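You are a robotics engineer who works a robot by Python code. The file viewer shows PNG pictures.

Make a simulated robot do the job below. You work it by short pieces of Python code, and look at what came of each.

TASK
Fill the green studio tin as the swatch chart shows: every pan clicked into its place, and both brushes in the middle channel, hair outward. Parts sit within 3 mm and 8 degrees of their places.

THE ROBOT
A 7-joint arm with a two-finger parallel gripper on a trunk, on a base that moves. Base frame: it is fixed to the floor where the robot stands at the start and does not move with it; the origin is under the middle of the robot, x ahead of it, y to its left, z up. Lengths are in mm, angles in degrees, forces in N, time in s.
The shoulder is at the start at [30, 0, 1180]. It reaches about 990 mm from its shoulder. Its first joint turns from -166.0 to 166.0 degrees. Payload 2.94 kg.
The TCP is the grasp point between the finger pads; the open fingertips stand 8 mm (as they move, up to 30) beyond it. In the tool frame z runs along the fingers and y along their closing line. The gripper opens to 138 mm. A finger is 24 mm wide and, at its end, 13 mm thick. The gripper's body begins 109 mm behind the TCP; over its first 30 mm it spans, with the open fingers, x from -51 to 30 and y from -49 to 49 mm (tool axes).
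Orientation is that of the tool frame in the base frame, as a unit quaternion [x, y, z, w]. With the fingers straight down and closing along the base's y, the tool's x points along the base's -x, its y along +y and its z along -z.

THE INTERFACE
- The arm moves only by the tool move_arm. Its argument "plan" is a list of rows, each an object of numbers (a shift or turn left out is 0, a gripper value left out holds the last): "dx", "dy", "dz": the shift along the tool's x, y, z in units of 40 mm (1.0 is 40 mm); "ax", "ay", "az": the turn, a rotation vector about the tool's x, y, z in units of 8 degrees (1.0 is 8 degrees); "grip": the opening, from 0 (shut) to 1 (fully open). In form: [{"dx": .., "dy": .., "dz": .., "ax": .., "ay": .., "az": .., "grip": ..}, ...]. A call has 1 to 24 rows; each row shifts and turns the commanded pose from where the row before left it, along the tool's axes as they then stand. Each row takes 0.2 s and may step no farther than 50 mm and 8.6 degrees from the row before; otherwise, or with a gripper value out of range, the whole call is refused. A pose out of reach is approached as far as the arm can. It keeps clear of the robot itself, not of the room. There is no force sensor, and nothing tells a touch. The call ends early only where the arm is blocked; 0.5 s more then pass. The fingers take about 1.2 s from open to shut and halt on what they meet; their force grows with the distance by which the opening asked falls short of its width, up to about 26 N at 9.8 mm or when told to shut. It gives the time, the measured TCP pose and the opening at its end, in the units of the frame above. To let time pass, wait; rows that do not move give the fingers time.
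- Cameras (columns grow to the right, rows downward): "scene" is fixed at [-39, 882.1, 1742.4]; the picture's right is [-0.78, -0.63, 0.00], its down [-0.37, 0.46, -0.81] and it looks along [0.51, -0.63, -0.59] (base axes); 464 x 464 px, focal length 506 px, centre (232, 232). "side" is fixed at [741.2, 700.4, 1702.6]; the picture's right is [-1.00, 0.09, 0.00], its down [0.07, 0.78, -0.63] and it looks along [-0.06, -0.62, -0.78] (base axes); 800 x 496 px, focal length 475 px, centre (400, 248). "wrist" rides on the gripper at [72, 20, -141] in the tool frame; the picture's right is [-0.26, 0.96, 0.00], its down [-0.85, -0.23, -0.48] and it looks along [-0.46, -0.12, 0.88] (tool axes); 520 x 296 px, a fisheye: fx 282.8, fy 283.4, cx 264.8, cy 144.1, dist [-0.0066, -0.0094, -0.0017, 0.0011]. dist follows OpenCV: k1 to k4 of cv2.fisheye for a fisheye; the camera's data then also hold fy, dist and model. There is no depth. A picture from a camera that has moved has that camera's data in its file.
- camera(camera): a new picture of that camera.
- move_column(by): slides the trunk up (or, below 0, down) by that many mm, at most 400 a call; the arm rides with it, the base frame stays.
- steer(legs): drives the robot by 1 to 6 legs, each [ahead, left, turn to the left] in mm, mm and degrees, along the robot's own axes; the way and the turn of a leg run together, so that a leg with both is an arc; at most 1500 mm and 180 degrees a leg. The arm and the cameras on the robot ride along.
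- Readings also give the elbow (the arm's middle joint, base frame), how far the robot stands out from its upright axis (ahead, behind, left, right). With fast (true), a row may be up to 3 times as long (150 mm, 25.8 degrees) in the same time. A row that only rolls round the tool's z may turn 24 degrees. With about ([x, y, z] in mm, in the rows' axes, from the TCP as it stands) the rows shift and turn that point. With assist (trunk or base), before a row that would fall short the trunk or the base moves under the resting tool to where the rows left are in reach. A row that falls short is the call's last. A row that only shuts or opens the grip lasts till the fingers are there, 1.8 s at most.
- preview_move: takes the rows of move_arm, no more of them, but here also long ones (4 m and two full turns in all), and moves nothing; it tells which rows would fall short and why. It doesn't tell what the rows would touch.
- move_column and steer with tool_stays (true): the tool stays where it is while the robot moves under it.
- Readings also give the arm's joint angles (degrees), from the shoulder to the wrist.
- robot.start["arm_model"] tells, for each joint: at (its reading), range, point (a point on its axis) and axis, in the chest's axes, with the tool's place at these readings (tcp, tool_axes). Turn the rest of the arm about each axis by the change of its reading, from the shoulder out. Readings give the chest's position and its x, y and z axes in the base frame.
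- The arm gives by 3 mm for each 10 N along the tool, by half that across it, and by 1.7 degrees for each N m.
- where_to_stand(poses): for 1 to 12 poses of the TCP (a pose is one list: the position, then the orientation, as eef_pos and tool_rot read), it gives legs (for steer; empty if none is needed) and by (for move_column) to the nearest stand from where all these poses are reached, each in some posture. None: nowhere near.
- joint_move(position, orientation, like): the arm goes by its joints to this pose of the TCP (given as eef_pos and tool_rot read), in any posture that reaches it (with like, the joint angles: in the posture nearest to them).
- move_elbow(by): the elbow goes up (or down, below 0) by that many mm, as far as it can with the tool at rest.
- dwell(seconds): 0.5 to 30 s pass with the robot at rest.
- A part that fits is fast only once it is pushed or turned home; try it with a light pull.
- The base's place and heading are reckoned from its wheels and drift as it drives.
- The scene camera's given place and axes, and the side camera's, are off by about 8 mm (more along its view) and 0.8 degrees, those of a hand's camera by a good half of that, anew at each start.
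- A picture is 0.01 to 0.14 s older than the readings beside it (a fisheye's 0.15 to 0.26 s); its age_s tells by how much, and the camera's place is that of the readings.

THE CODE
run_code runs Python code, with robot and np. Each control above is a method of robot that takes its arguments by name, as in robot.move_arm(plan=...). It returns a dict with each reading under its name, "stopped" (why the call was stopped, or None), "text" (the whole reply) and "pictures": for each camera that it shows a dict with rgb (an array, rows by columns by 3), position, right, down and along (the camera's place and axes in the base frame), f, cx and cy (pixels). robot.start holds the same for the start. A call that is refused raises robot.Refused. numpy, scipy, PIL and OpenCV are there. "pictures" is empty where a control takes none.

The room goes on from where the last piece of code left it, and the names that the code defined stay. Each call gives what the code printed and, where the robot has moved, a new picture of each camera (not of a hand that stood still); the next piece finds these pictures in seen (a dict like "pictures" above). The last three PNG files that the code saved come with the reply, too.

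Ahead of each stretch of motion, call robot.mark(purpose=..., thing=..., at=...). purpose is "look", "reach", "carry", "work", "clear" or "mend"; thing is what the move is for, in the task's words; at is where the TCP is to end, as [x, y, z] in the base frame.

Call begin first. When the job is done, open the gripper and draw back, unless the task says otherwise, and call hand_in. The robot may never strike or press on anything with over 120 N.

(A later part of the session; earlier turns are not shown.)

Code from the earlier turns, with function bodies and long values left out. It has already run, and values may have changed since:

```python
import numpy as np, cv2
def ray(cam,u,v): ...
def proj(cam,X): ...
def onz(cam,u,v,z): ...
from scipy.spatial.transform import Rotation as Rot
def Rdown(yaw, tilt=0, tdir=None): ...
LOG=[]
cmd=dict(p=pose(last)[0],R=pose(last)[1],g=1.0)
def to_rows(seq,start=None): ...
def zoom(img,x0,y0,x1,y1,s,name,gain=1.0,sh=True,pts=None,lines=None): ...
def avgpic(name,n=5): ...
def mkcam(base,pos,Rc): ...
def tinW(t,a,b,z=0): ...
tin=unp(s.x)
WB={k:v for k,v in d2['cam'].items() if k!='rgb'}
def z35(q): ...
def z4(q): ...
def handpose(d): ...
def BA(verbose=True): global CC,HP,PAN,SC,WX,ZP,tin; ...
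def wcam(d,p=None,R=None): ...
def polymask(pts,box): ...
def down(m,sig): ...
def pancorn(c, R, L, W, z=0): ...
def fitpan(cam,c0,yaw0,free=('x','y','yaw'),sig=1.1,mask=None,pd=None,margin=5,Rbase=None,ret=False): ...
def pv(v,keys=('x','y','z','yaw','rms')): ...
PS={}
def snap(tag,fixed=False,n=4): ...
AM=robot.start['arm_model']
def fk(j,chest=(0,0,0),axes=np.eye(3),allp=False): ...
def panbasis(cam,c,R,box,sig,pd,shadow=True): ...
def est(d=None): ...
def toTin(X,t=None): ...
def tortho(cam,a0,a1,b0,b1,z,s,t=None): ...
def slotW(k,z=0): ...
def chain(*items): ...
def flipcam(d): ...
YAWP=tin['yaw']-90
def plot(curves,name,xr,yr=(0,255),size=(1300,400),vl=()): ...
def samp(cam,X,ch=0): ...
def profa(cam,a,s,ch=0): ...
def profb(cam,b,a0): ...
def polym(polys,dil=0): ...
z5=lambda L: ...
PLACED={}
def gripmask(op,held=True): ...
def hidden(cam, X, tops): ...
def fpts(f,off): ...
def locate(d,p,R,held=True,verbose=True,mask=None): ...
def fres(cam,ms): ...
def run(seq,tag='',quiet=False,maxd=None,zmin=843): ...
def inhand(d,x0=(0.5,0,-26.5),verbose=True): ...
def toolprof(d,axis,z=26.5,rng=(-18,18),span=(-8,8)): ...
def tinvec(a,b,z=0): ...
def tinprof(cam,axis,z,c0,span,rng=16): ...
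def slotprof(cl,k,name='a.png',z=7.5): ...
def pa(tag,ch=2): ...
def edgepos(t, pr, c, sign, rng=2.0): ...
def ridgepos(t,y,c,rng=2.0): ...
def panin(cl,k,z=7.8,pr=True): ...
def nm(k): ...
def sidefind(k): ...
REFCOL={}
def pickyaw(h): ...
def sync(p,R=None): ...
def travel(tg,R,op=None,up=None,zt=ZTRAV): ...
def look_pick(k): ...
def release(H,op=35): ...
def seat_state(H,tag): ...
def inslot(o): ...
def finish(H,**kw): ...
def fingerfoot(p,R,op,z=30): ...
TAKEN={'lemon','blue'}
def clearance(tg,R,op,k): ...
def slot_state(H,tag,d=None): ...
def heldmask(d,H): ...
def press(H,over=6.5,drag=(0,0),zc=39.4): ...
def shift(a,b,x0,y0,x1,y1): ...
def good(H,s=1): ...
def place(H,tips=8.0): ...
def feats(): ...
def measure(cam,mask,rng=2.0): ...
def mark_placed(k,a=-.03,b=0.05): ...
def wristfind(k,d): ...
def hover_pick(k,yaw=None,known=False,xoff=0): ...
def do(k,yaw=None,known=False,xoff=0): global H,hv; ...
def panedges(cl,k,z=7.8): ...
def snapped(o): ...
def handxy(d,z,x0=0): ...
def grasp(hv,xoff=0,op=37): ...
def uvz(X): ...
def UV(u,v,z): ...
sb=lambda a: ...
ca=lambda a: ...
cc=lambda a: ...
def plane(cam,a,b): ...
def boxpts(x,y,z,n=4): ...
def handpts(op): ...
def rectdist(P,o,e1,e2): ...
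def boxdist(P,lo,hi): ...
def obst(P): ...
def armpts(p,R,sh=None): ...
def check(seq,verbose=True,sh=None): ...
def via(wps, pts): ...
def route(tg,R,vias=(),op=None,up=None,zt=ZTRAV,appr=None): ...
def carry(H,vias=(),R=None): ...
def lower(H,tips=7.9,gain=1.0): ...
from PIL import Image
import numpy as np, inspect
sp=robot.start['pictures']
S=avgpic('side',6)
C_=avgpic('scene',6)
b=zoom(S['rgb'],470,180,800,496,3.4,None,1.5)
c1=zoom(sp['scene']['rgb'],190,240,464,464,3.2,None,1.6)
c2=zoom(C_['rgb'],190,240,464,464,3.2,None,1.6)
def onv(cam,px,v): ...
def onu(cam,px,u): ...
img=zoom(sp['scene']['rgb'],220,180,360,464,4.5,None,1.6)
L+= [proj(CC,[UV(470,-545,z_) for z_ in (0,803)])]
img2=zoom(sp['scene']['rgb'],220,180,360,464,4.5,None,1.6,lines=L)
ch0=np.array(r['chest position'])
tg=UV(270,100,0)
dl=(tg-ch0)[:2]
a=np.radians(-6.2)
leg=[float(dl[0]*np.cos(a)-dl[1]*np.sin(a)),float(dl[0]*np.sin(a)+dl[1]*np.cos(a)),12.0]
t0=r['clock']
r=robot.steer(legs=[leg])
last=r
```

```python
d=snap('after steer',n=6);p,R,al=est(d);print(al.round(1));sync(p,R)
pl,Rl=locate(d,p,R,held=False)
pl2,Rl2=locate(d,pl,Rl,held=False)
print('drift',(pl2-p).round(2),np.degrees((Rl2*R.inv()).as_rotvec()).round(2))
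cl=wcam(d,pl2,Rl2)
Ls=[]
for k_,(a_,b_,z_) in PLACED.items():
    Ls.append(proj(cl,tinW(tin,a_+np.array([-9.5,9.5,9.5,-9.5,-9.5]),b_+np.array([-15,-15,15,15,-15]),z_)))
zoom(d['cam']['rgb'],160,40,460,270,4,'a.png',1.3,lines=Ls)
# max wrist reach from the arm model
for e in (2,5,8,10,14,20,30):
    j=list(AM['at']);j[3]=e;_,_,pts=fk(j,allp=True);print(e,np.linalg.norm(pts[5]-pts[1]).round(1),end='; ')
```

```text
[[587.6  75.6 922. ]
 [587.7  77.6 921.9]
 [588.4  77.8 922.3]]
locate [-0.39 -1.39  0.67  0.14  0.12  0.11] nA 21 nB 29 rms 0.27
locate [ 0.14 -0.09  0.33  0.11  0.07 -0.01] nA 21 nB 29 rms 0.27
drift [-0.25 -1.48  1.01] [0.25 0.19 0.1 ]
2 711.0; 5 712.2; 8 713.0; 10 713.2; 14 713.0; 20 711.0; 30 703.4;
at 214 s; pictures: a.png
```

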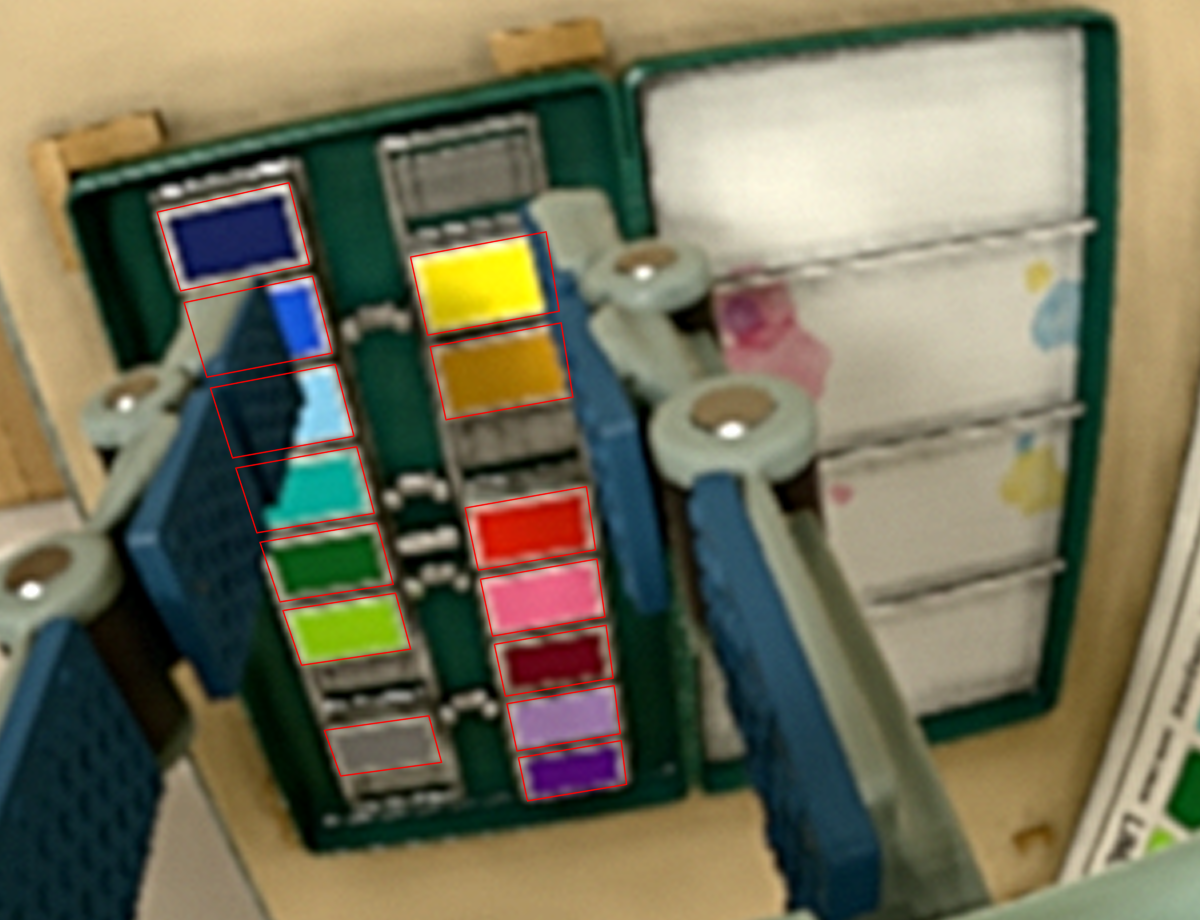

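```python
def shoulder():
    A=np.array(last['chest axes']);return np.array(last['chest position'])+30*A[0]
def tipTCP(T,R,z=30): return np.array(T,float)-R.apply([0,0,z])
def prevw(seq):
    r=robot.preview_move(plan=to_rows(seq[:24]));print(len(seq),'rows:',r['text'][:700])
g,cost=sidefind('white') if 'white' in REFCOL else (None,None)
g=PS['white'];Rw=Rdown(g['yaw']-270,13,g['yaw']-90)
tg=tipTCP([g['x'],g['y'],ZP+11],Rw)
w=[dict(p=cmd['p']+[40,30,0],v=40),dict(p=tg+[-28,-14,22],R=Rw,w=8.4),dict(p=tg,v=24)]
seq=chain(w,[dict(n=2)]);check(seq,sh=shoulder());prevw(seq)
Image.fromarray(np.clip(tortho(cl,40,120,-70,75,7.3,7).astype(float)*1.4,0,255).astype(np.uint8)).save('a.png')
```

```text
side white {'x': 948.18, 'y': 299.34, 'z': 821.77, 'yaw': 90.0, 'rms': 12.69} cost 0.001 moved [ 0.  -0.   0.1]
clearances {'backwall': 67, 'rightwall': 476, 'poster': 124, 'box': 188, 'chart': 79} wrist reach 695
18 rows: would fall short: row 16 (row 16: joint 7 at its end (1 is at the shoulder); short by 18.0 mm and 0.0 degrees; another posture of the arm reaches the last pose; with assist the robot looks for a place from which the rows are in reach)
at 214 s; pictures: scene, wrist, side, a.png
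```

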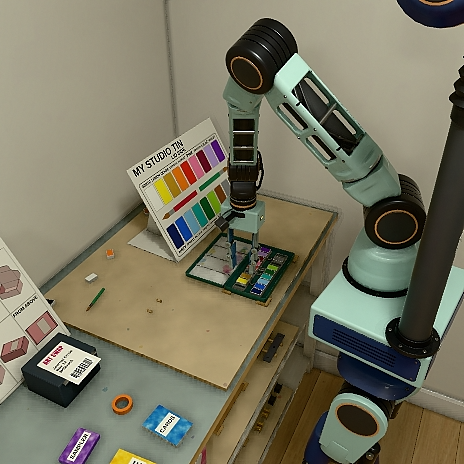

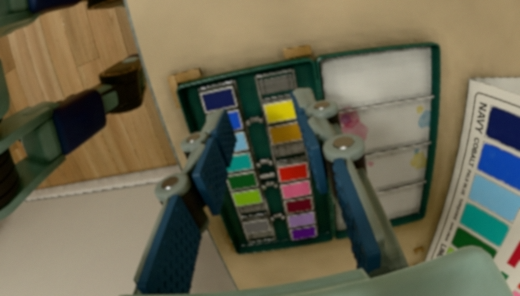

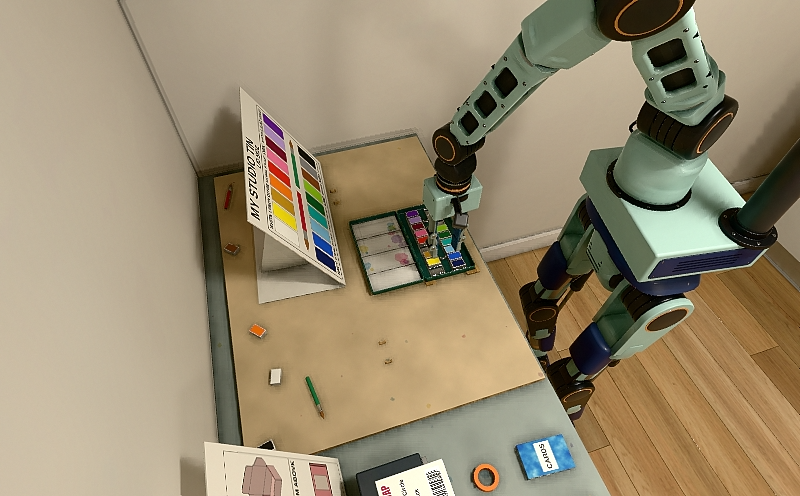

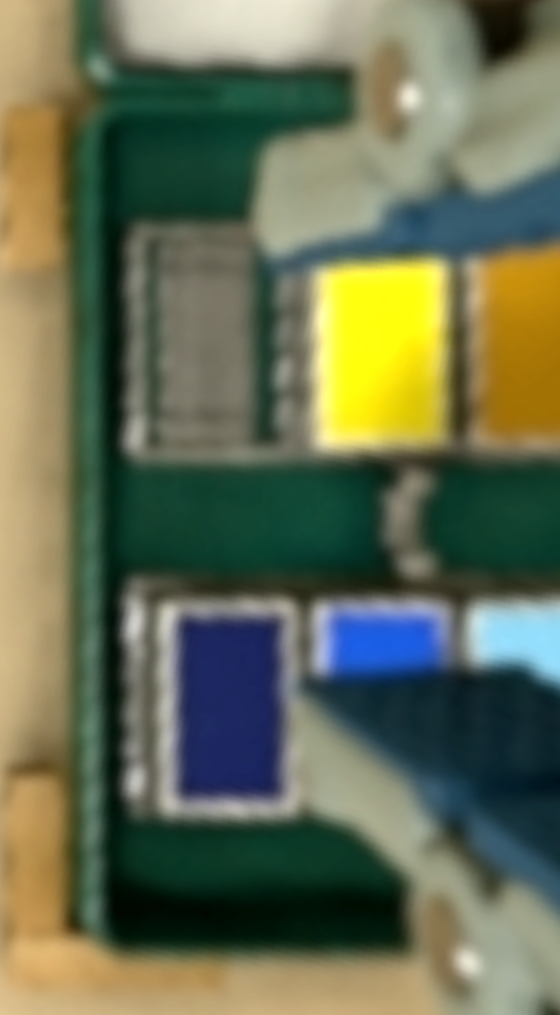

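```python
sync(pl2,R)
Rw=Rdown(g['yaw']-90,13,g['yaw']-90)
tg=tipTCP([g['x'],g['y'],ZP+11],Rw)
w=[dict(p=cmd['p']+[40,30,0],v=40),dict(p=tg+[-28,-14,22],R=Rw,w=8.4),dict(p=tg,v=24)]
seq=chain(w,[dict(n=2)]);c_,D=check(seq,sh=shoulder())
r=robot.preview_move(plan=to_rows(seq));print(r['text'])
if 'fall short' not in r['text'] and c_>20:
    robot.mark(purpose='reach',thing='white pan',at=tipTCP([g['x'],g['y'],ZP-3.5],Rw).tolist())
    run(seq,'hover white',maxd=500)
    hv=look_pick('white')
    d=LOG[-1];Image.fromarray(zoom(d['cam']['rgb'],0,0,520,296,3,None,1.3)).save('b.png')
```

```text
clearances {'backwall': 92, 'rightwall': 475, 'poster': 124, 'box': 188, 'chart': 89} wrist reach 695
every row is in reach
hover white t 217.4 p [941.2 301.2 861.5] err [-0.2  1.8 -0.5] rot [ 0.13  0.03 -0.05] op 40.9 j [-22, 83, -28, 36, 29, 52, 9] cz 1231.5
wrist white {'x': 948.52, 'y': 300.73, 'z': 821.77, 'yaw': 91.21, 'rms': 4.38} zfree 820.8 vs side [0.4 1.4 1.3] off [-0.4  2.1 -0.2]
at 217 s; pictures: scene, wrist, side, a.png, b.png
```

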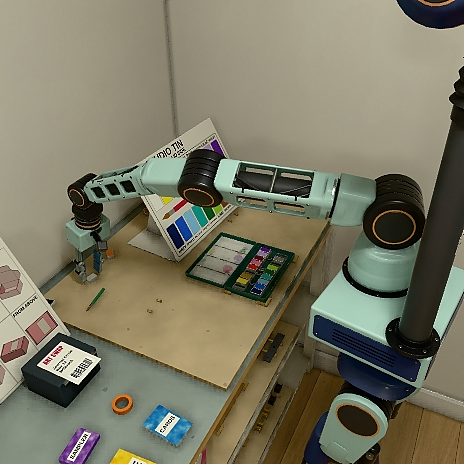

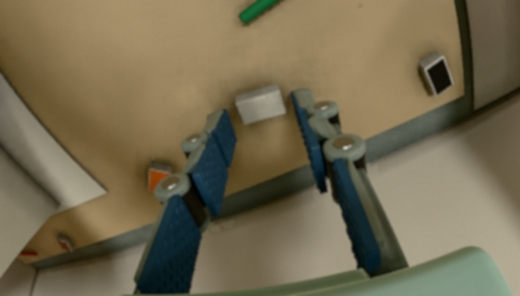

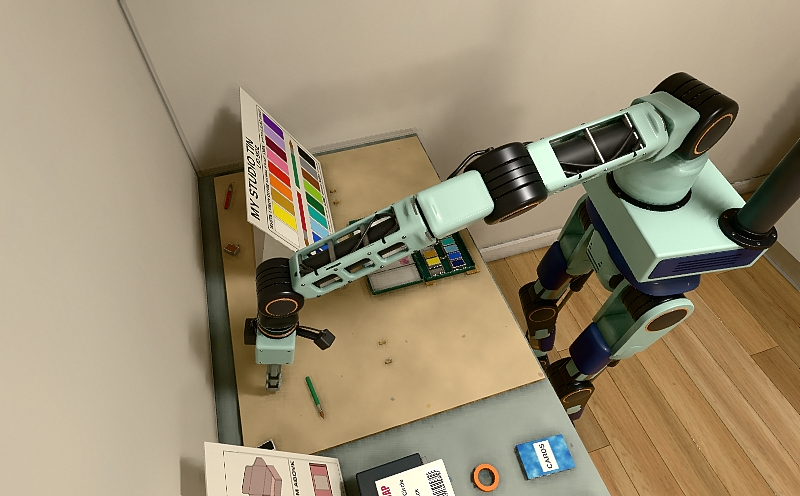

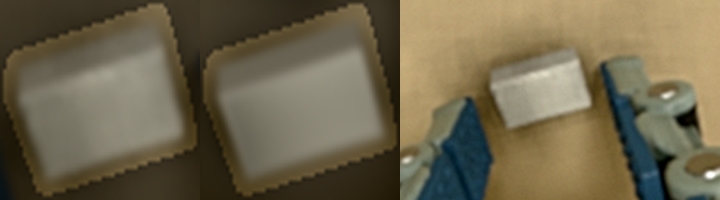

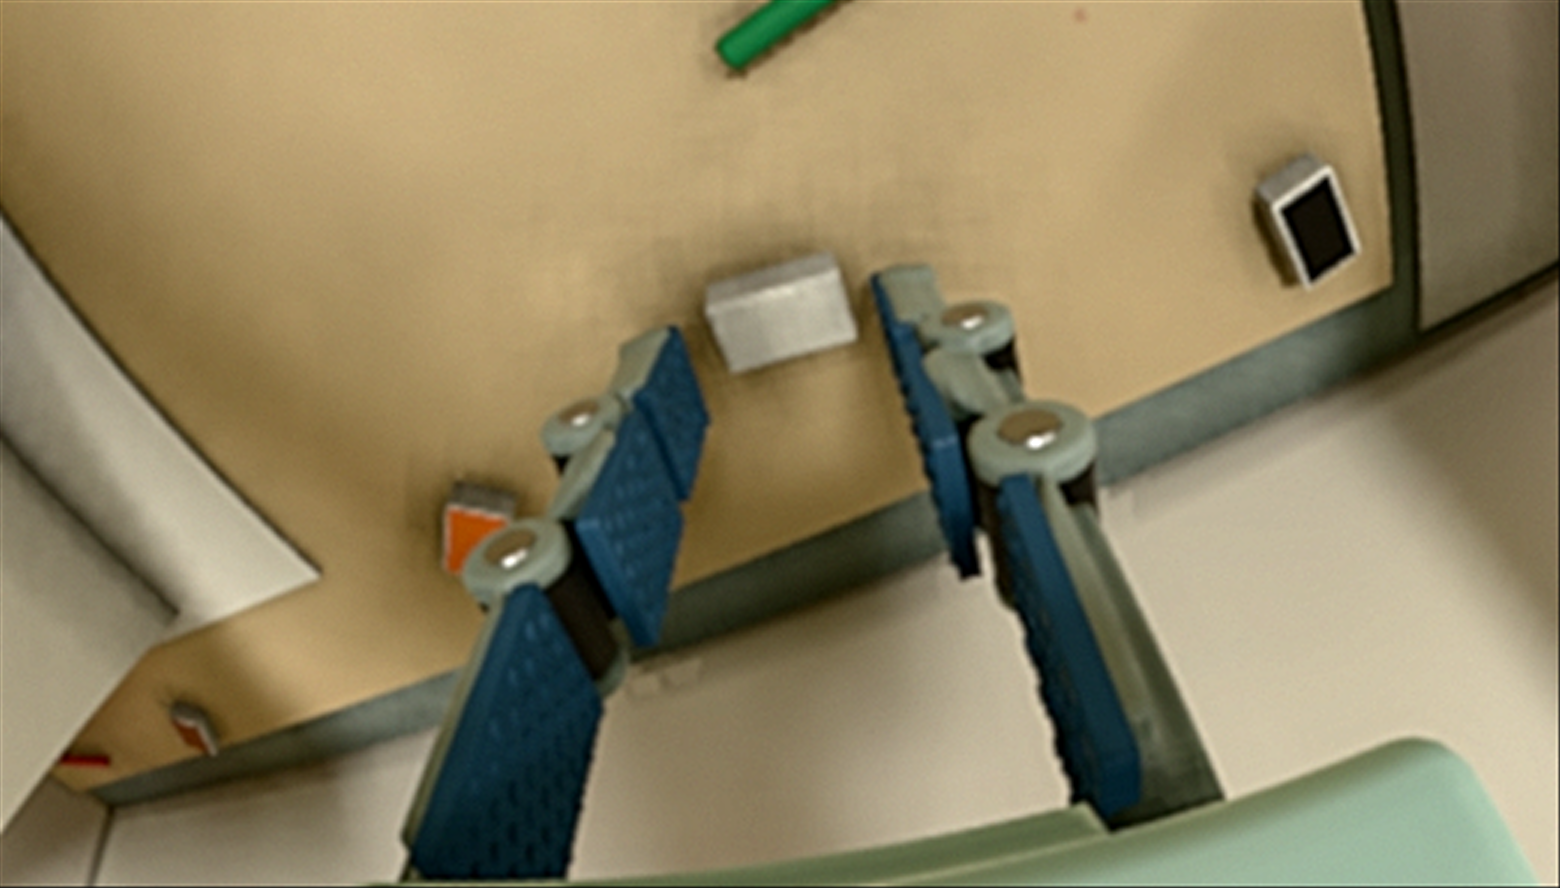

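```python
d=snap('hover white',n=10);p,R,al=est(d);cw=wcam(d,p,R)
X0=onz(cw,437,75,ZP);print(X0)
best=min([fitpan(cw,X0,y_,sig=1.25,margin=4) for y_ in(10,28,45)],key=lambda v:v['rms']);print(pv(best),uvz([best['x'],best['y'],ZP]).round(1));PS['black']=best
for q in [(1392/3,285/3),(1365/3,5/3)]: print('board edge',uvz(onz(cw,*q,811)).round())
for q in [(1420/3,330/3),(1398/3,5/3)]: print('poster plate',uvz(onz(cw,*q,805)).round())
for q in [(320/3,575/3),(5/3,210/3)]: print('chart plate',uvz(onz(cw,*q,814)).round())
print('fin foot',uvz(onz(cw,178/3,612/3,814)).round(),uvz(onz(cw,3/3,440/3,814)).round())
for q in [(700/3,650/3),(1400/3,345/3),(110/3,805/3)]: print('table back',uvz(onz(cw,*q,803)).round())
im=zoom(d['cam']['rgb'],225,75,300,135,10,None,1).astype(float);im=np.clip((im-130)*3.5,0,255).astype(np.uint8)
Image.fromarray(im).save('a.png');Image.fromarray(best['viz']).save('b.png');print(last['elbow'],uvz(last['elbow']).round())
```

```text
[955.01693438 432.54714568 821.76553315]
{'x': 957.22, 'y': 435.28, 'z': 821.77, 'yaw': 25.55, 'rms': 5.6} [1027.6  223.2  821.8]
board edge [1066.  254.  811.]
board edge [979. 254. 811.]
poster plate [1097.  270.  805.]
poster plate [985. 270. 805.]
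chart plate [1003.  -86.  814.]
chart plate [847. -72. 814.]
fin foot [ 988. -170.  814.] [ 890. -163.  814.]
table back [1110.   -2.  803.]
table back [1101.  263.  803.]
table back [1103. -533.  803.]
[555.3, 238.1, 1247.7] [ 593.  115. 1248.]
at 217 s; pictures: a.png, b.png
```

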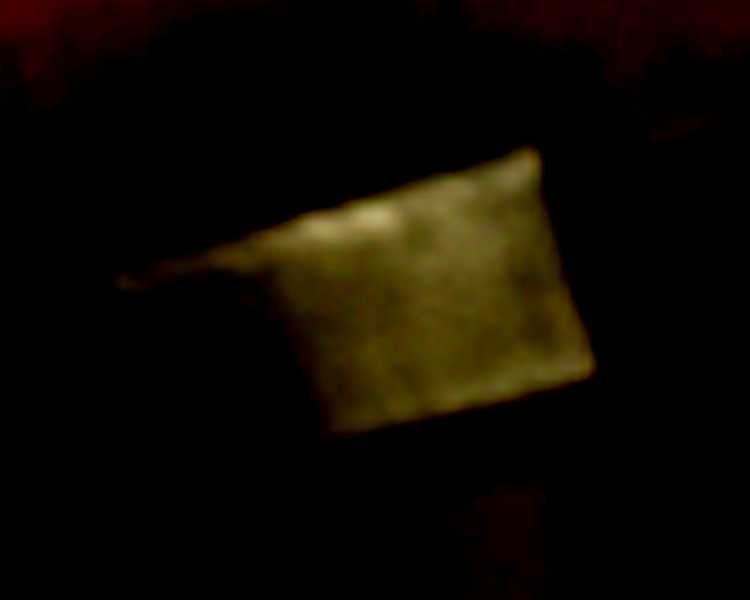

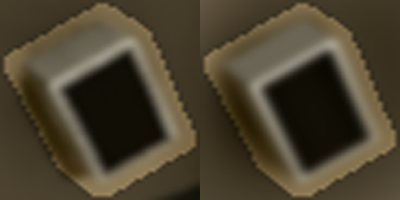

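```python
def lgrasp(hv,depth=3.8,op=37,xoff=0,ax=0):
    assert hv['ok'];h=hv['h'];k=hv['k']
    cy=cmd['R'].as_matrix()[:,1];cur=np.degrees(np.arctan2(cy[1],cy[0]));dy=(h['yaw']+ax-cur+90)%180-90;assert abs(dy)<12
    R=Rot.from_euler('z',dy,degrees=True)*cmd['R'];tg=tipTCP([h['x'],h['y'],ZP],R,30-depth)+R.apply([xoff,0,0]);dl=tg-hv['p']
    run(chain([dict(p=cmd['p']+dl*[1,1,.4],R=R,v=10),dict(p=cmd['p']+dl,op=op,v=8),dict(n=1.3)]),'down '+k,maxd=28,zmin=838,quiet=True)
    p,R_,al=est();dep=ZP-(p+R_.apply([0,0,30]))[2];print('depth',dep.round(1));assert dep>0
    ask=26 if ax==0 else 15
    if dep<depth-1.1: run(chain([dict(p=cmd['p']+[0,0,dep-depth],n=1)],[dict(n=1)],ask),'grasp '+k,maxd=6,zmin=838)
    else: run(chain(ask),'grasp '+k,maxd=1,zmin=838)
    return inhandfit(k,h)
def inhandfit(k,h):
    d=snap('held '+k,n=8);p,R,al=est(d);c=wcam(d,p,R)
    f1=fitpan(c,[h['x'],h['y'],ZP],h['yaw'],sig=1.25,margin=4,mask=gripmask(d['op'],False))
    ct=R.inv().apply(np.array([f1['x'],f1['y'],ZP])-p);Rt=R.inv()*Rot.from_euler('z',f1['yaw'],degrees=True)
    print('fit',pv(f1),'in tool',ct.round(2),'long axis',Rt.apply([1,0,0]).round(3),'opening',d['op'],'moved',np.round([f1['x']-h['x'],f1['y']-h['y'],f1['yaw']-h['yaw']],2))
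    Image.fromarray(np.hstack([f1['viz'],cv2.resize(zoom(d['cam']['rgb'],190,60,350,160,4,None,1.3),(320,200))])).save('a.png')
    return dict(k=k,p=p,R=R,ct=ct,Rt=Rt,d0=d,f=f1)
hv=look_pick('white');H=lgrasp(hv)
```

```text
wrist white {'x': 948.52, 'y': 300.74, 'z': 821.77, 'yaw': 91.21, 'rms': 4.5} zfree 820.3 vs side [0.4 1.4 1.3] off [-0.4  2.1 -0.2]
depth 3.6
grasp white t 218.8 p [942.6 299.4 847.5] err [-0.4  0.9  0. ] rot [ 0.1   0.03 -0.05] op 30.2 j [-20, 85, -28, 34, 29, 52, 8] cz 1231.5
fit {'x': 948.42, 'y': 300.88, 'z': 821.77, 'yaw': 94.11, 'rms': 7.29} in tool [ 0.16  1.62 26.8 ] long axis [ 0.05   0.999 -0.011] opening 30.2 moved [-0.1   0.14  2.9 ]
at 219 s; pictures: scene, wrist, side, a.png
```

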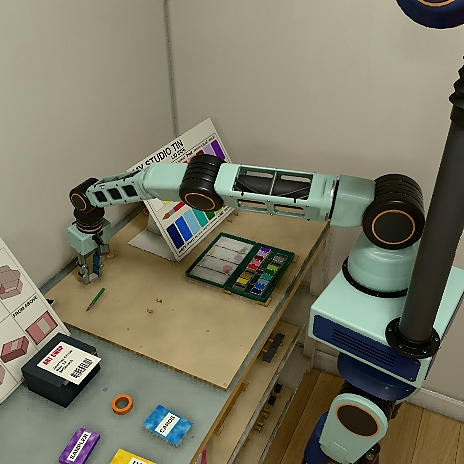

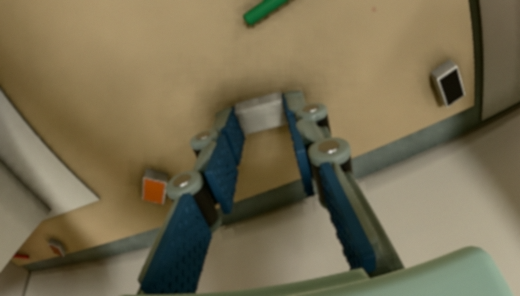

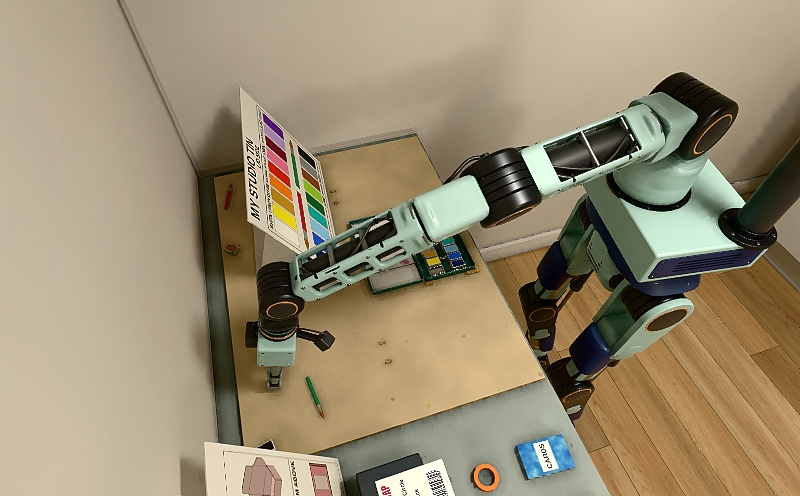

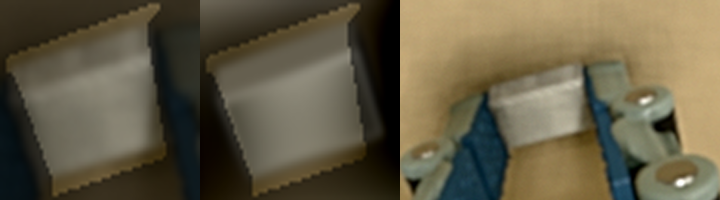

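```python
d=H['d0'];cw=wcam(d,H['p'],H['R'])
o_=fitpan(cw,onz(cw,154,190,ZP),PS['orange']['yaw'],sig=1.25,margin=3,mask=gripmask(d['op'],False));print('orange',pv(o_),pv(PS['orange']))
H['ct']=np.array([.1,-.4,26.7]);H['Rt']=H['R'].inv()*Rot.from_euler('z',91.25,degrees=True)
def lmask(d,H):
    tc_=mkcam(WB,*WX);q=proj(tc_,[H['ct']+H['Rt'].apply([sx*15,sy*10.5,-dz]) for sx in(-1,1) for sy in(-1,1) for dz in(0,11)])
    return gripmask(d['op'],False)|polym([cv2.convexHull(q.astype(np.float32))[:,0]],2)
def lstate(H,tag):
    d=snap(tag+' '+H['k'],n=6);p,R,al=est(d);m=lmask(d,H);pl,Rl=locate(d,p,R,mask=m)
    e=toTin(pl+Rl.apply(H['ct']+H['Rt'].apply([0,0,-10])))-toTin(slotW(H['k']))
    yv=Rl.apply([0,1,0]);ye=(np.degrees(np.arctan2(yv[1],yv[0]))-tin['yaw']+90)%180-90
    tips=min(toTin(pl+Rl.apply([s,0,30]))[2] for s in(-12,12));up=(Rl*H['Rt']).apply([0,0,1])
    print('  bottom offset a %.2f b %.2f z %.2f yaw %.2f lowest tip %.1f pan tilt %.1f'%(*e,ye,tips,np.degrees(np.arccos(up[2]))))
    H.update(e=e,ye=ye,tips=tips,pl=pl,Rl=Rl,d=d);cl=wcam(d,pl,Rl);c0=toTin(slotW(H['k']))
    L_=[proj(cl,tinW(tin,c0[0]+np.array([-9.5,9.5,9.5,-9.5,-9.5]),c0[1]+np.array([-15,-15,15,15,-15]),0)),proj(cl,pl+Rl.apply(H['ct']+H['Rt'].apply([[15,9.5,0],[15,-9.5,0],[-15,-9.5,0],[-15,9.5,0],[15,9.5,0]])))]
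    Image.fromarray(np.hstack([zoom(d['cam']['rgb'],200,60,340,180,5,None,1.3),zoom(d['cam']['rgb'],200,60,340,180,5,None,1.3,lines=L_)])).save('b.png');return H
def lcarry(H,yawp=YAWP,vias=(),ztop=21.,zt=884):
    k=H['k'];sync(H['p'],H['R'])
    lv=H['R'].apply([0,1,0]);cur=np.degrees(np.arctan2(lv[1],lv[0]))-90
    Rp=Rot.from_euler('z',yawp-cur,degrees=True)*H['R'];tg=slotW(k,ztop)-Rp.apply(H['ct'])
    seq=chain(route(tg,Rp,vias,up=16,zt=zt),[dict(n=2)]);c_,D=check(seq,sh=shoulder());assert c_>10
    r=robot.preview_move(plan=to_rows(seq[:24]));assert 'fall short' not in r['text'],r['text']
    robot.mark(purpose='carry',thing=nm(k),at=(tg-[0,0,9]).tolist())
    run(seq,'over slot '+k,maxd=800);return lstate(H,'over slot')
TAKEN.add('white');H=lcarry(H)
```

```text
orange {'x': 992.85, 'y': 196.04, 'z': 821.77, 'yaw': -34.03, 'rms': 4.02} {'x': 992.32, 'y': 195.49, 'z': 821.77, 'yaw': -33.89, 'rms': 11.9}
clearances {'backwall': 102, 'rightwall': 490, 'poster': 132, 'box': 196, 'chart': 83} wrist reach 686
over slot white t 221.9 p [598.6  79.8 866.2] err [ 0.1 -1.2 -0. ] rot [-0.06 -0.21 -0.31] op 30.2 j [-34, 51, -35, 127, 59, 16, 35] cz 1231.4
locate [-0.21 -0.07 -0.05  0.08 -0.02  0.02] nA 8 nB 18 rms 0.28
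  bottom offset a -0.57 b 0.22 z 11.07 yaw -0.28 lowest tip 15.2 pan tilt 0.2
at 222 s; pictures: scene, wrist, side, b.png
```

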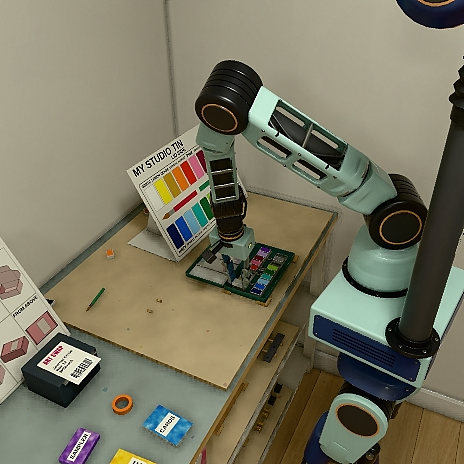

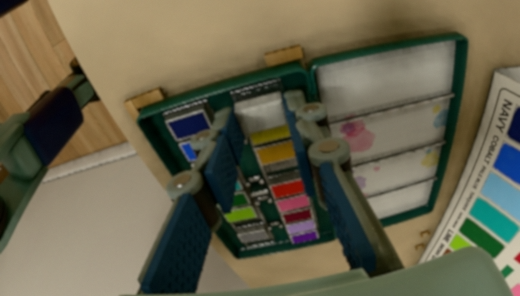

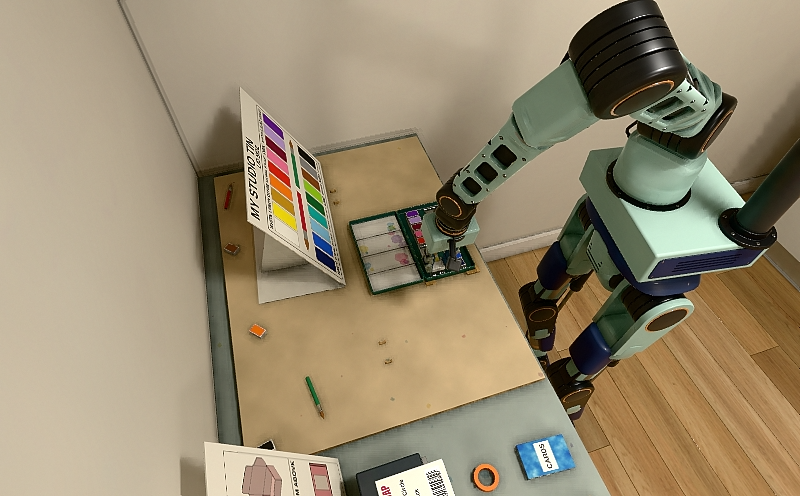

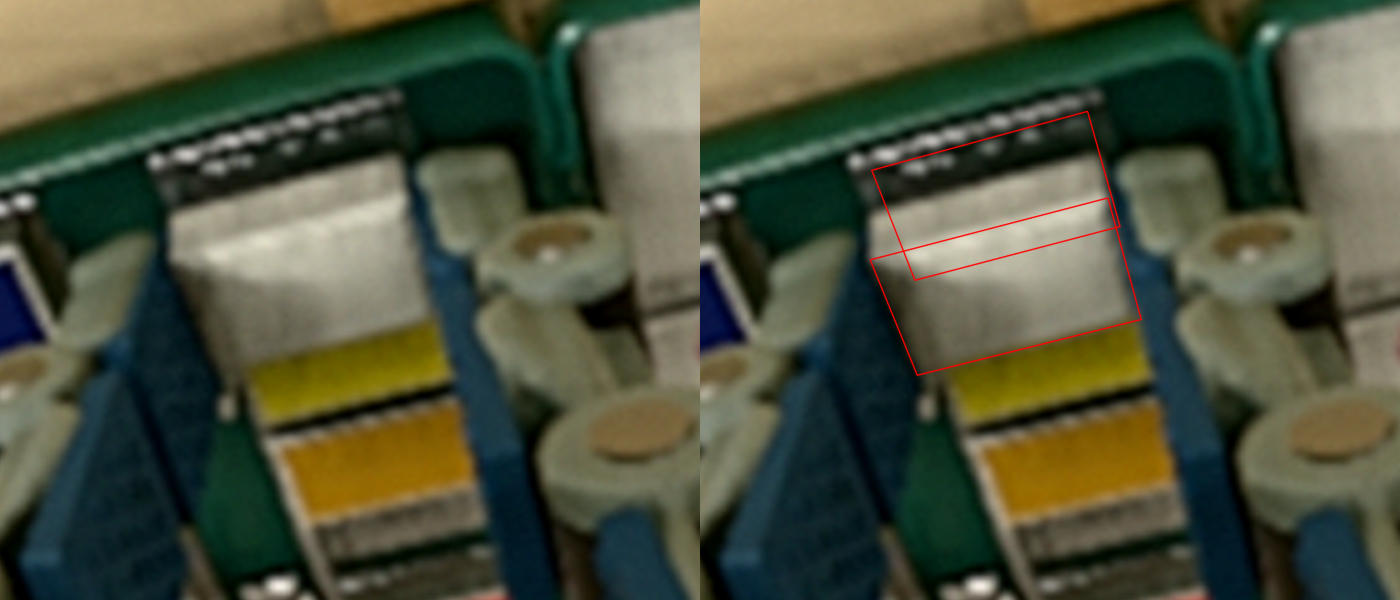

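```python
def llower(H,zb=1.2,aim=(-.35,.2)):
    first=H['e'][2]-zb>2
    e=H['e'][:2]-aim+(np.array([.1,.3]) if first else 0);dl=tinvec(-e[0],-e[1],zb-H['e'][2]);R=cmd['R']
    if abs(H['ye'])>.5: R=Rot.from_euler('z',-H['ye'],degrees=True)*R
    assert np.linalg.norm(dl)<16 and abs(H['ye'])<6
    f_=0 if abs(H['e'][0])>2 else .4
    w=[dict(p=cmd['p']+dl*[1,1,f_],R=R,n=1),dict(p=cmd['p']+dl,n=1 if f_ else 2)] if first else [dict(p=cmd['p']+dl,R=R,n=1)]
    run(chain(*[[x_] for x_ in w],[dict(n=2)]),'lower '+H['k'],maxd=16)
    return lstate(H,'low')
H=llower(H)
```

```text
lower white t 222.8 p [598.6  80.  855.9] err [ 0.4 -1.1 -0.4] rot [-0.06 -0.21 -0.31] op 30.2 j [-32, 52, -33, 126, 60, 14, 34] cz 1231.4
locate [ 0.09  1.38  0.92 -0.01  0.02  0.05] nA 4 nB 20 rms 0.25
  bottom offset a 1.22 b 0.49 z 1.18 yaw -0.18 lowest tip 5.3 pan tilt 0.1
at 223 s; pictures: scene, wrist, side, b.png
```

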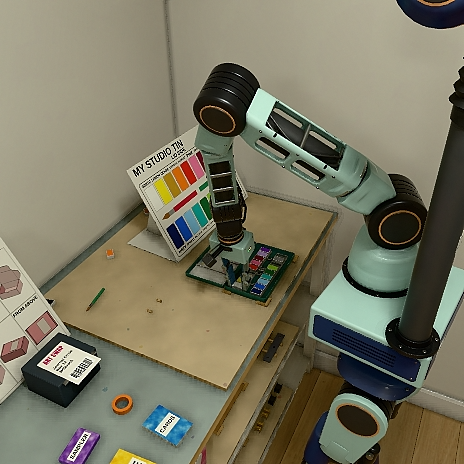

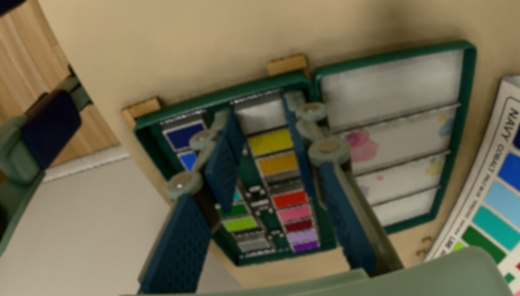

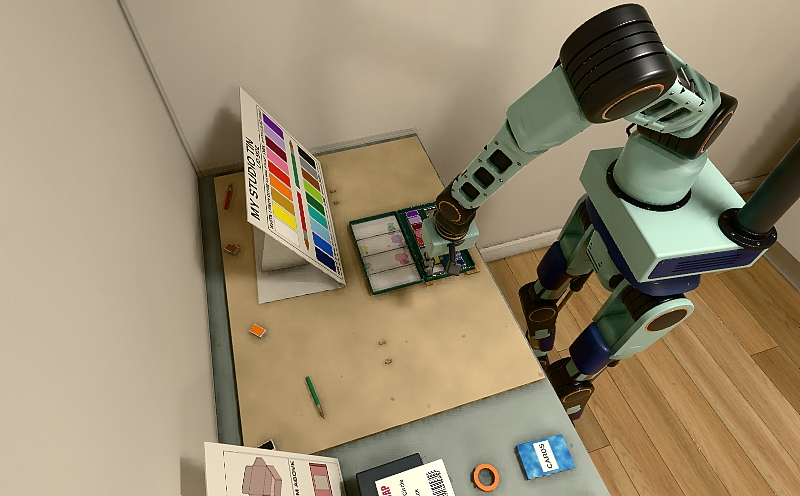

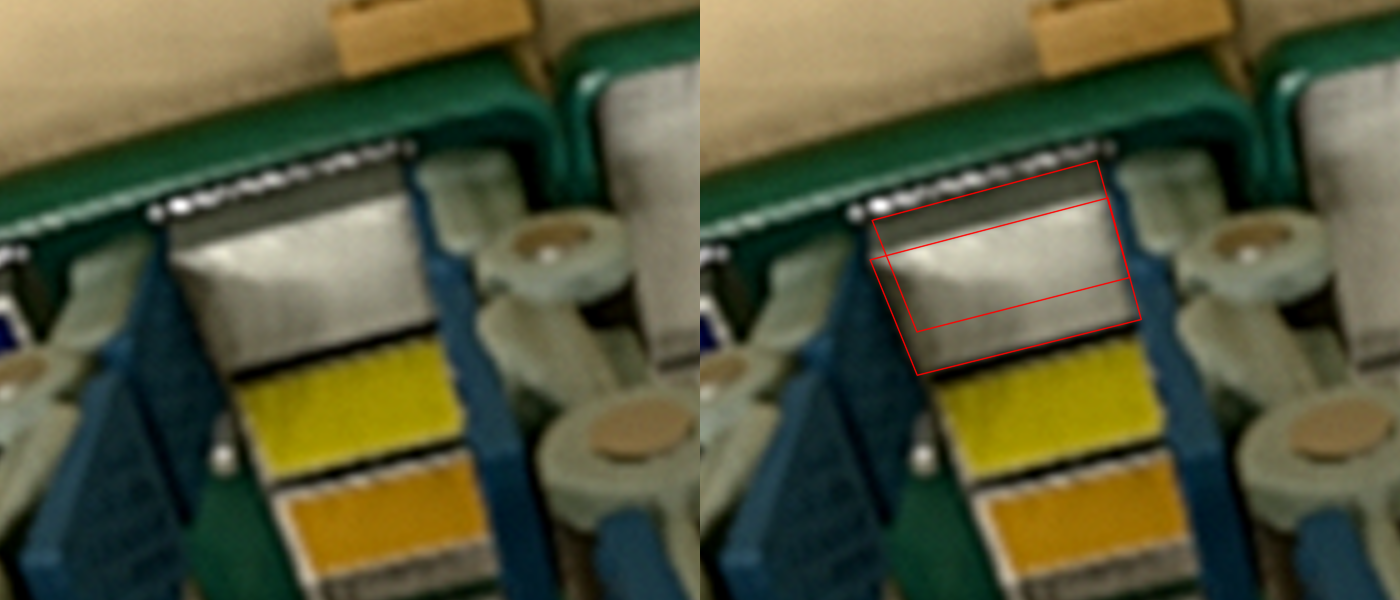

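```python
src=inspect.getsource(measure).replace("abs(ang)>42","abs(ang)>ANGMAX[f['n']=='rimA']");ANGMAX=[42,62];exec(src)
for d in (LOG[-2],LOG[-1]):
    print(d['tag'])
p,R,al=est(LOG[-1]);print(al.round(2))
H=lstate(H,'low');d=H['d'];cl=wcam(d,H['pl'],H['Rl'])
r_=fres(cl,d['ms'])
for m,x in zip(d['ms'],r_):
    if m[0]['ax']==0: print(m[0]['n'],round(m[0]['pos'],1),np.round(m[0]['sp']),round(m[3]),round(x,2))
c0=toTin(slotW('white'))
t,p0_=tinprof(cl,0,0,c0,(-6,6),30);t2,p1_=tinprof(cl,0,7.8,c0,(-6,6),40)
dh=[x for x in LOG if x['tag']=='over slot white'][-1];ch=wcam(dh,H['pl'],H['Rl']);t3,p3_=tinprof(ch,0,0,c0,(-6,6),30)
Image.fromarray(np.vstack([plot([(t,p0_[:,2]),(t3,p3_[:,2])],None,(-30,30),vl=(-10.95,10.95)),plot([(t2,p1_[:,2]),(t2,p1_[:,0])],None,(-40,20),vl=(-21.9+8.8,-21.9-8.8))])).save('a.png')
print('cam in tin',toTin(cl['position'])-c0)
```

```text
over slot white
low white
[[598.6   80.   855.9 ]
 [598.93  82.02 855.6 ]
 [598.37  80.82 854.88]]
locate [0.11 1.2  0.8  0.2  0.13 0.02] nA 12 nB 20 rms 0.24
  bottom offset a 1.18 b 0.42 z 1.03 yaw -0.21 lowest tip 5.2 pan tilt 0.2
rimA 56.8 [16. 25.] 42 0.22
rimA 56.8 [27. 36.] 42 0.29
rimA 34.9 [16. 25.] 46 0.02
rimA 34.9 [27. 36.] 46 0.07
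rimA 52.5 [16. 25.] 43 0.03
rimA 52.5 [27. 36.] 43 0.04
rimA 8.8 [16. 25.] 51 -0.09
rimA 8.8 [27. 36.] 51 0.01
rimA -13.1 [16. 25.] 54 -0.37
rimA -13.1 [27. 36.] 54 -0.13
rimA 96.3 [-36. -27.] 32 -0.11
rimA 96.3 [-25. -16.] 32 -0.03
cam in tin [100.9152133   21.09648831 155.45258774]
at 223 s; pictures: b.png, a.png
```

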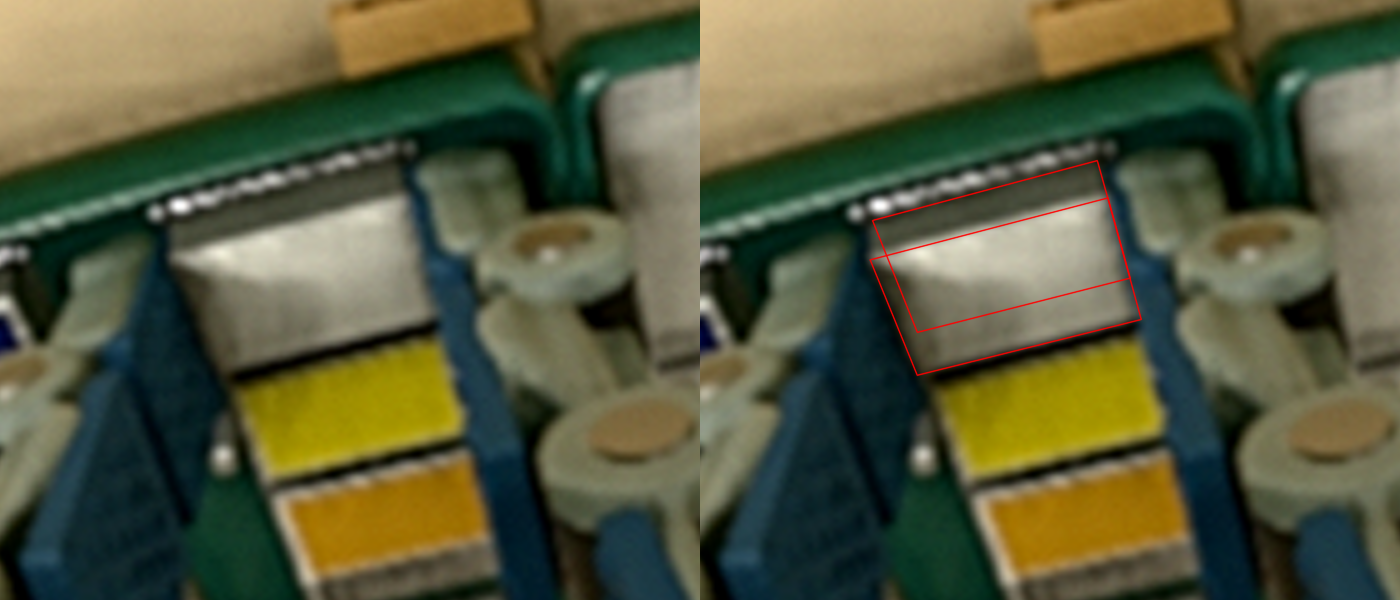

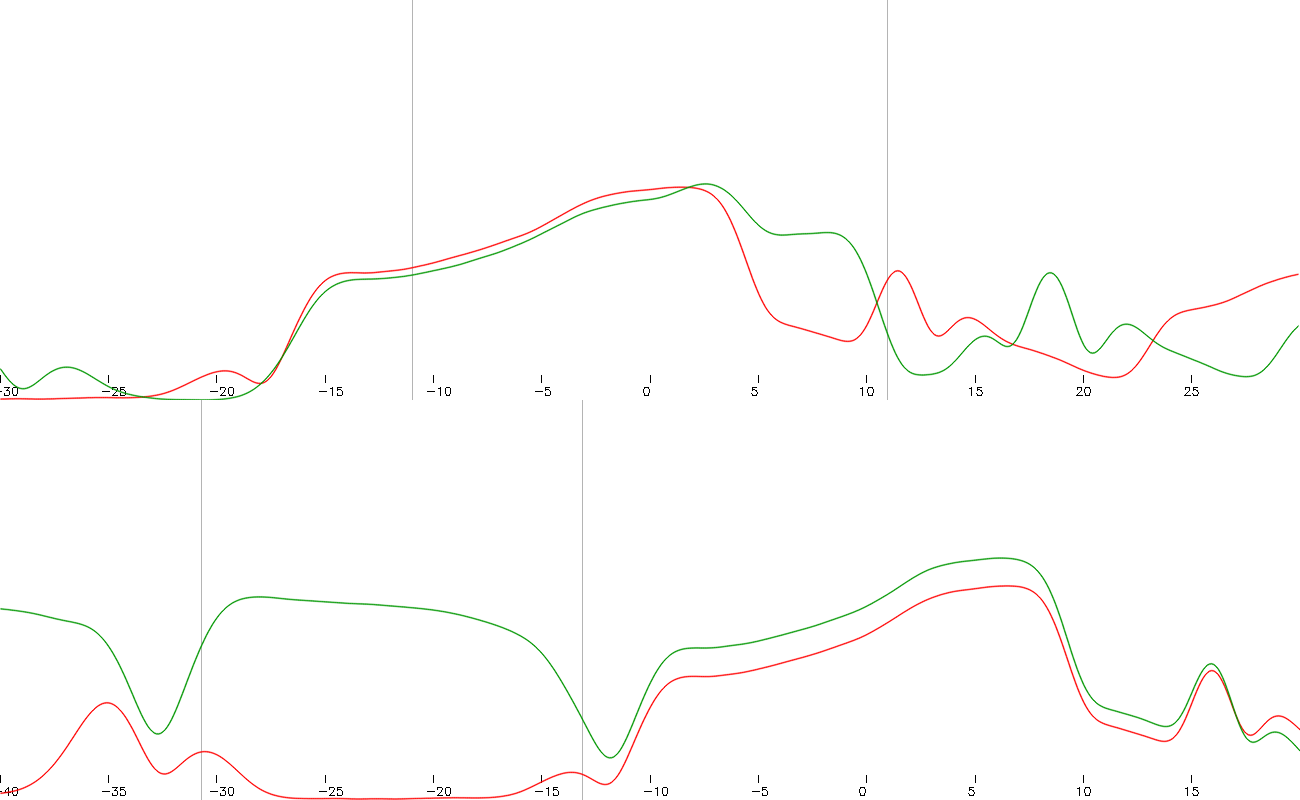

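```python
H=llower(H,zb=1.2)
```

```text
lower white t 223.5 p [599.   79.5 855.8] err [ 0.7 -0.  -0.7] rot [-0.06 -0.21 -0.31] op 30.2 j [-32, 52, -32, 126, 60, 14, 33] cz 1231.4
locate [ 0.53 -0.11  0.24  0.26  0.15 -0.01] nA 12 nB 21 rms 0.23
  bottom offset a -0.85 b 0.14 z 0.60 yaw -0.24 lowest tip 4.8 pan tilt 0.2
at 224 s; pictures: scene, wrist, side, b.png
```

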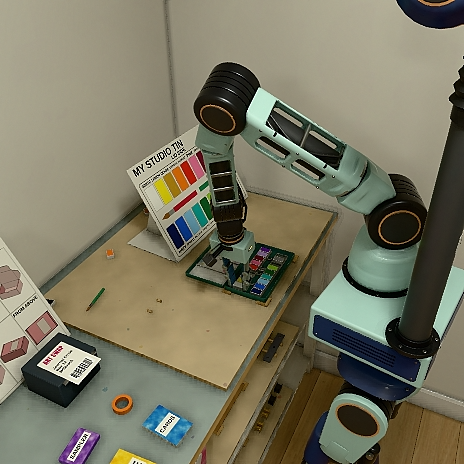

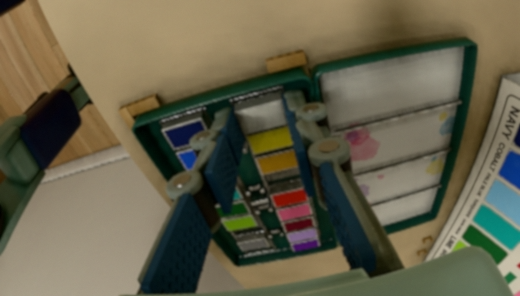

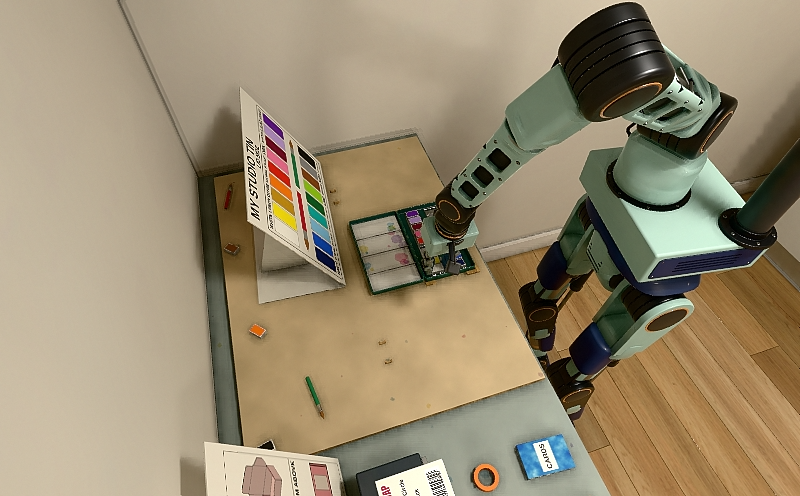

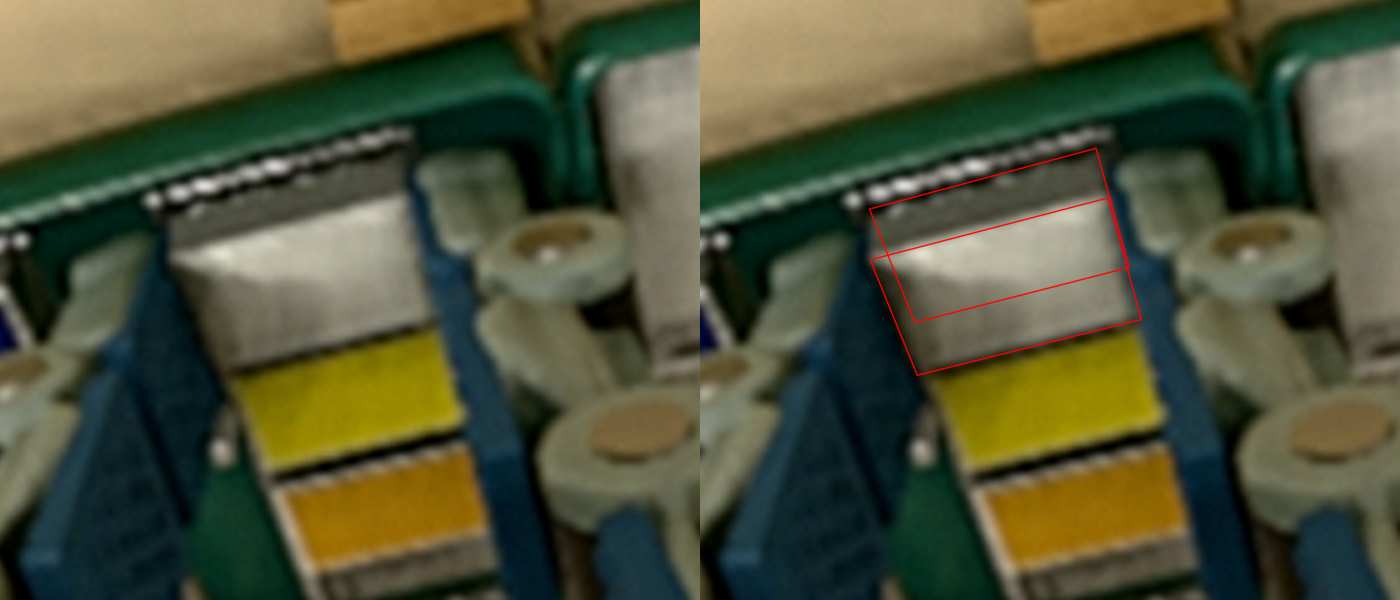

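```python
def lrelease(H,op=34.5,yawp=YAWP):
    k=H['k'];robot.mark(purpose='work',thing=nm(k),at=slotW(k,36).tolist())
    off=cmd['p']-H['pl'];tg=slotW(k,44.5)+off
    run(chain(op,[dict(n=.8),dict(p=cmd['p']+[0,0,6],v=6)],[dict(p=tg,R=Rdown(yawp),w=7),dict(n=2)]),'release '+k,maxd=16)
    return seat_state(H,'released')
H=lrelease(H)
cl=H['cl'];c0=toTin(slotW('white'));t2,p1_=tinprof(cl,0,7.8,c0,(-6,6),40);t3,p3_=tinprof(cl,1,7.8,c0,(-4,4),30)
Image.fromarray(np.vstack([plot([(t2,p1_[:,2]),(t2,p1_[:,0])],None,(-40,20),vl=(-21.9+8.8,-21.9-8.8,-9.5,9.5)),plot([(t3,p3_[:,2]),(t3,p3_[:,0])],None,(-30,30),vl=(-15.1,15.1))])).save('a.png')
```

```text
release white t 225.5 p [601.2  72.4 862.6] err [ 2.3 -2.2 -1.7] rot [-0.3  -0.2  -0.17] op 34.5 j [-15, 47, -25, 125, 60, 21, 21] cz 1231.4
locate [-0.7   0.64  0.58  0.18  0.16  0.04] nA 21 nB 25 rms 0.17
white {'a': 0.22, 'wa': 17.09, 'yaw': 0.02, 'b': 0.45, 'wb': 28.3}
  hand [-0.5   0.15 43.89]
at 225 s; pictures: scene, wrist, side, b.png, a.png
```

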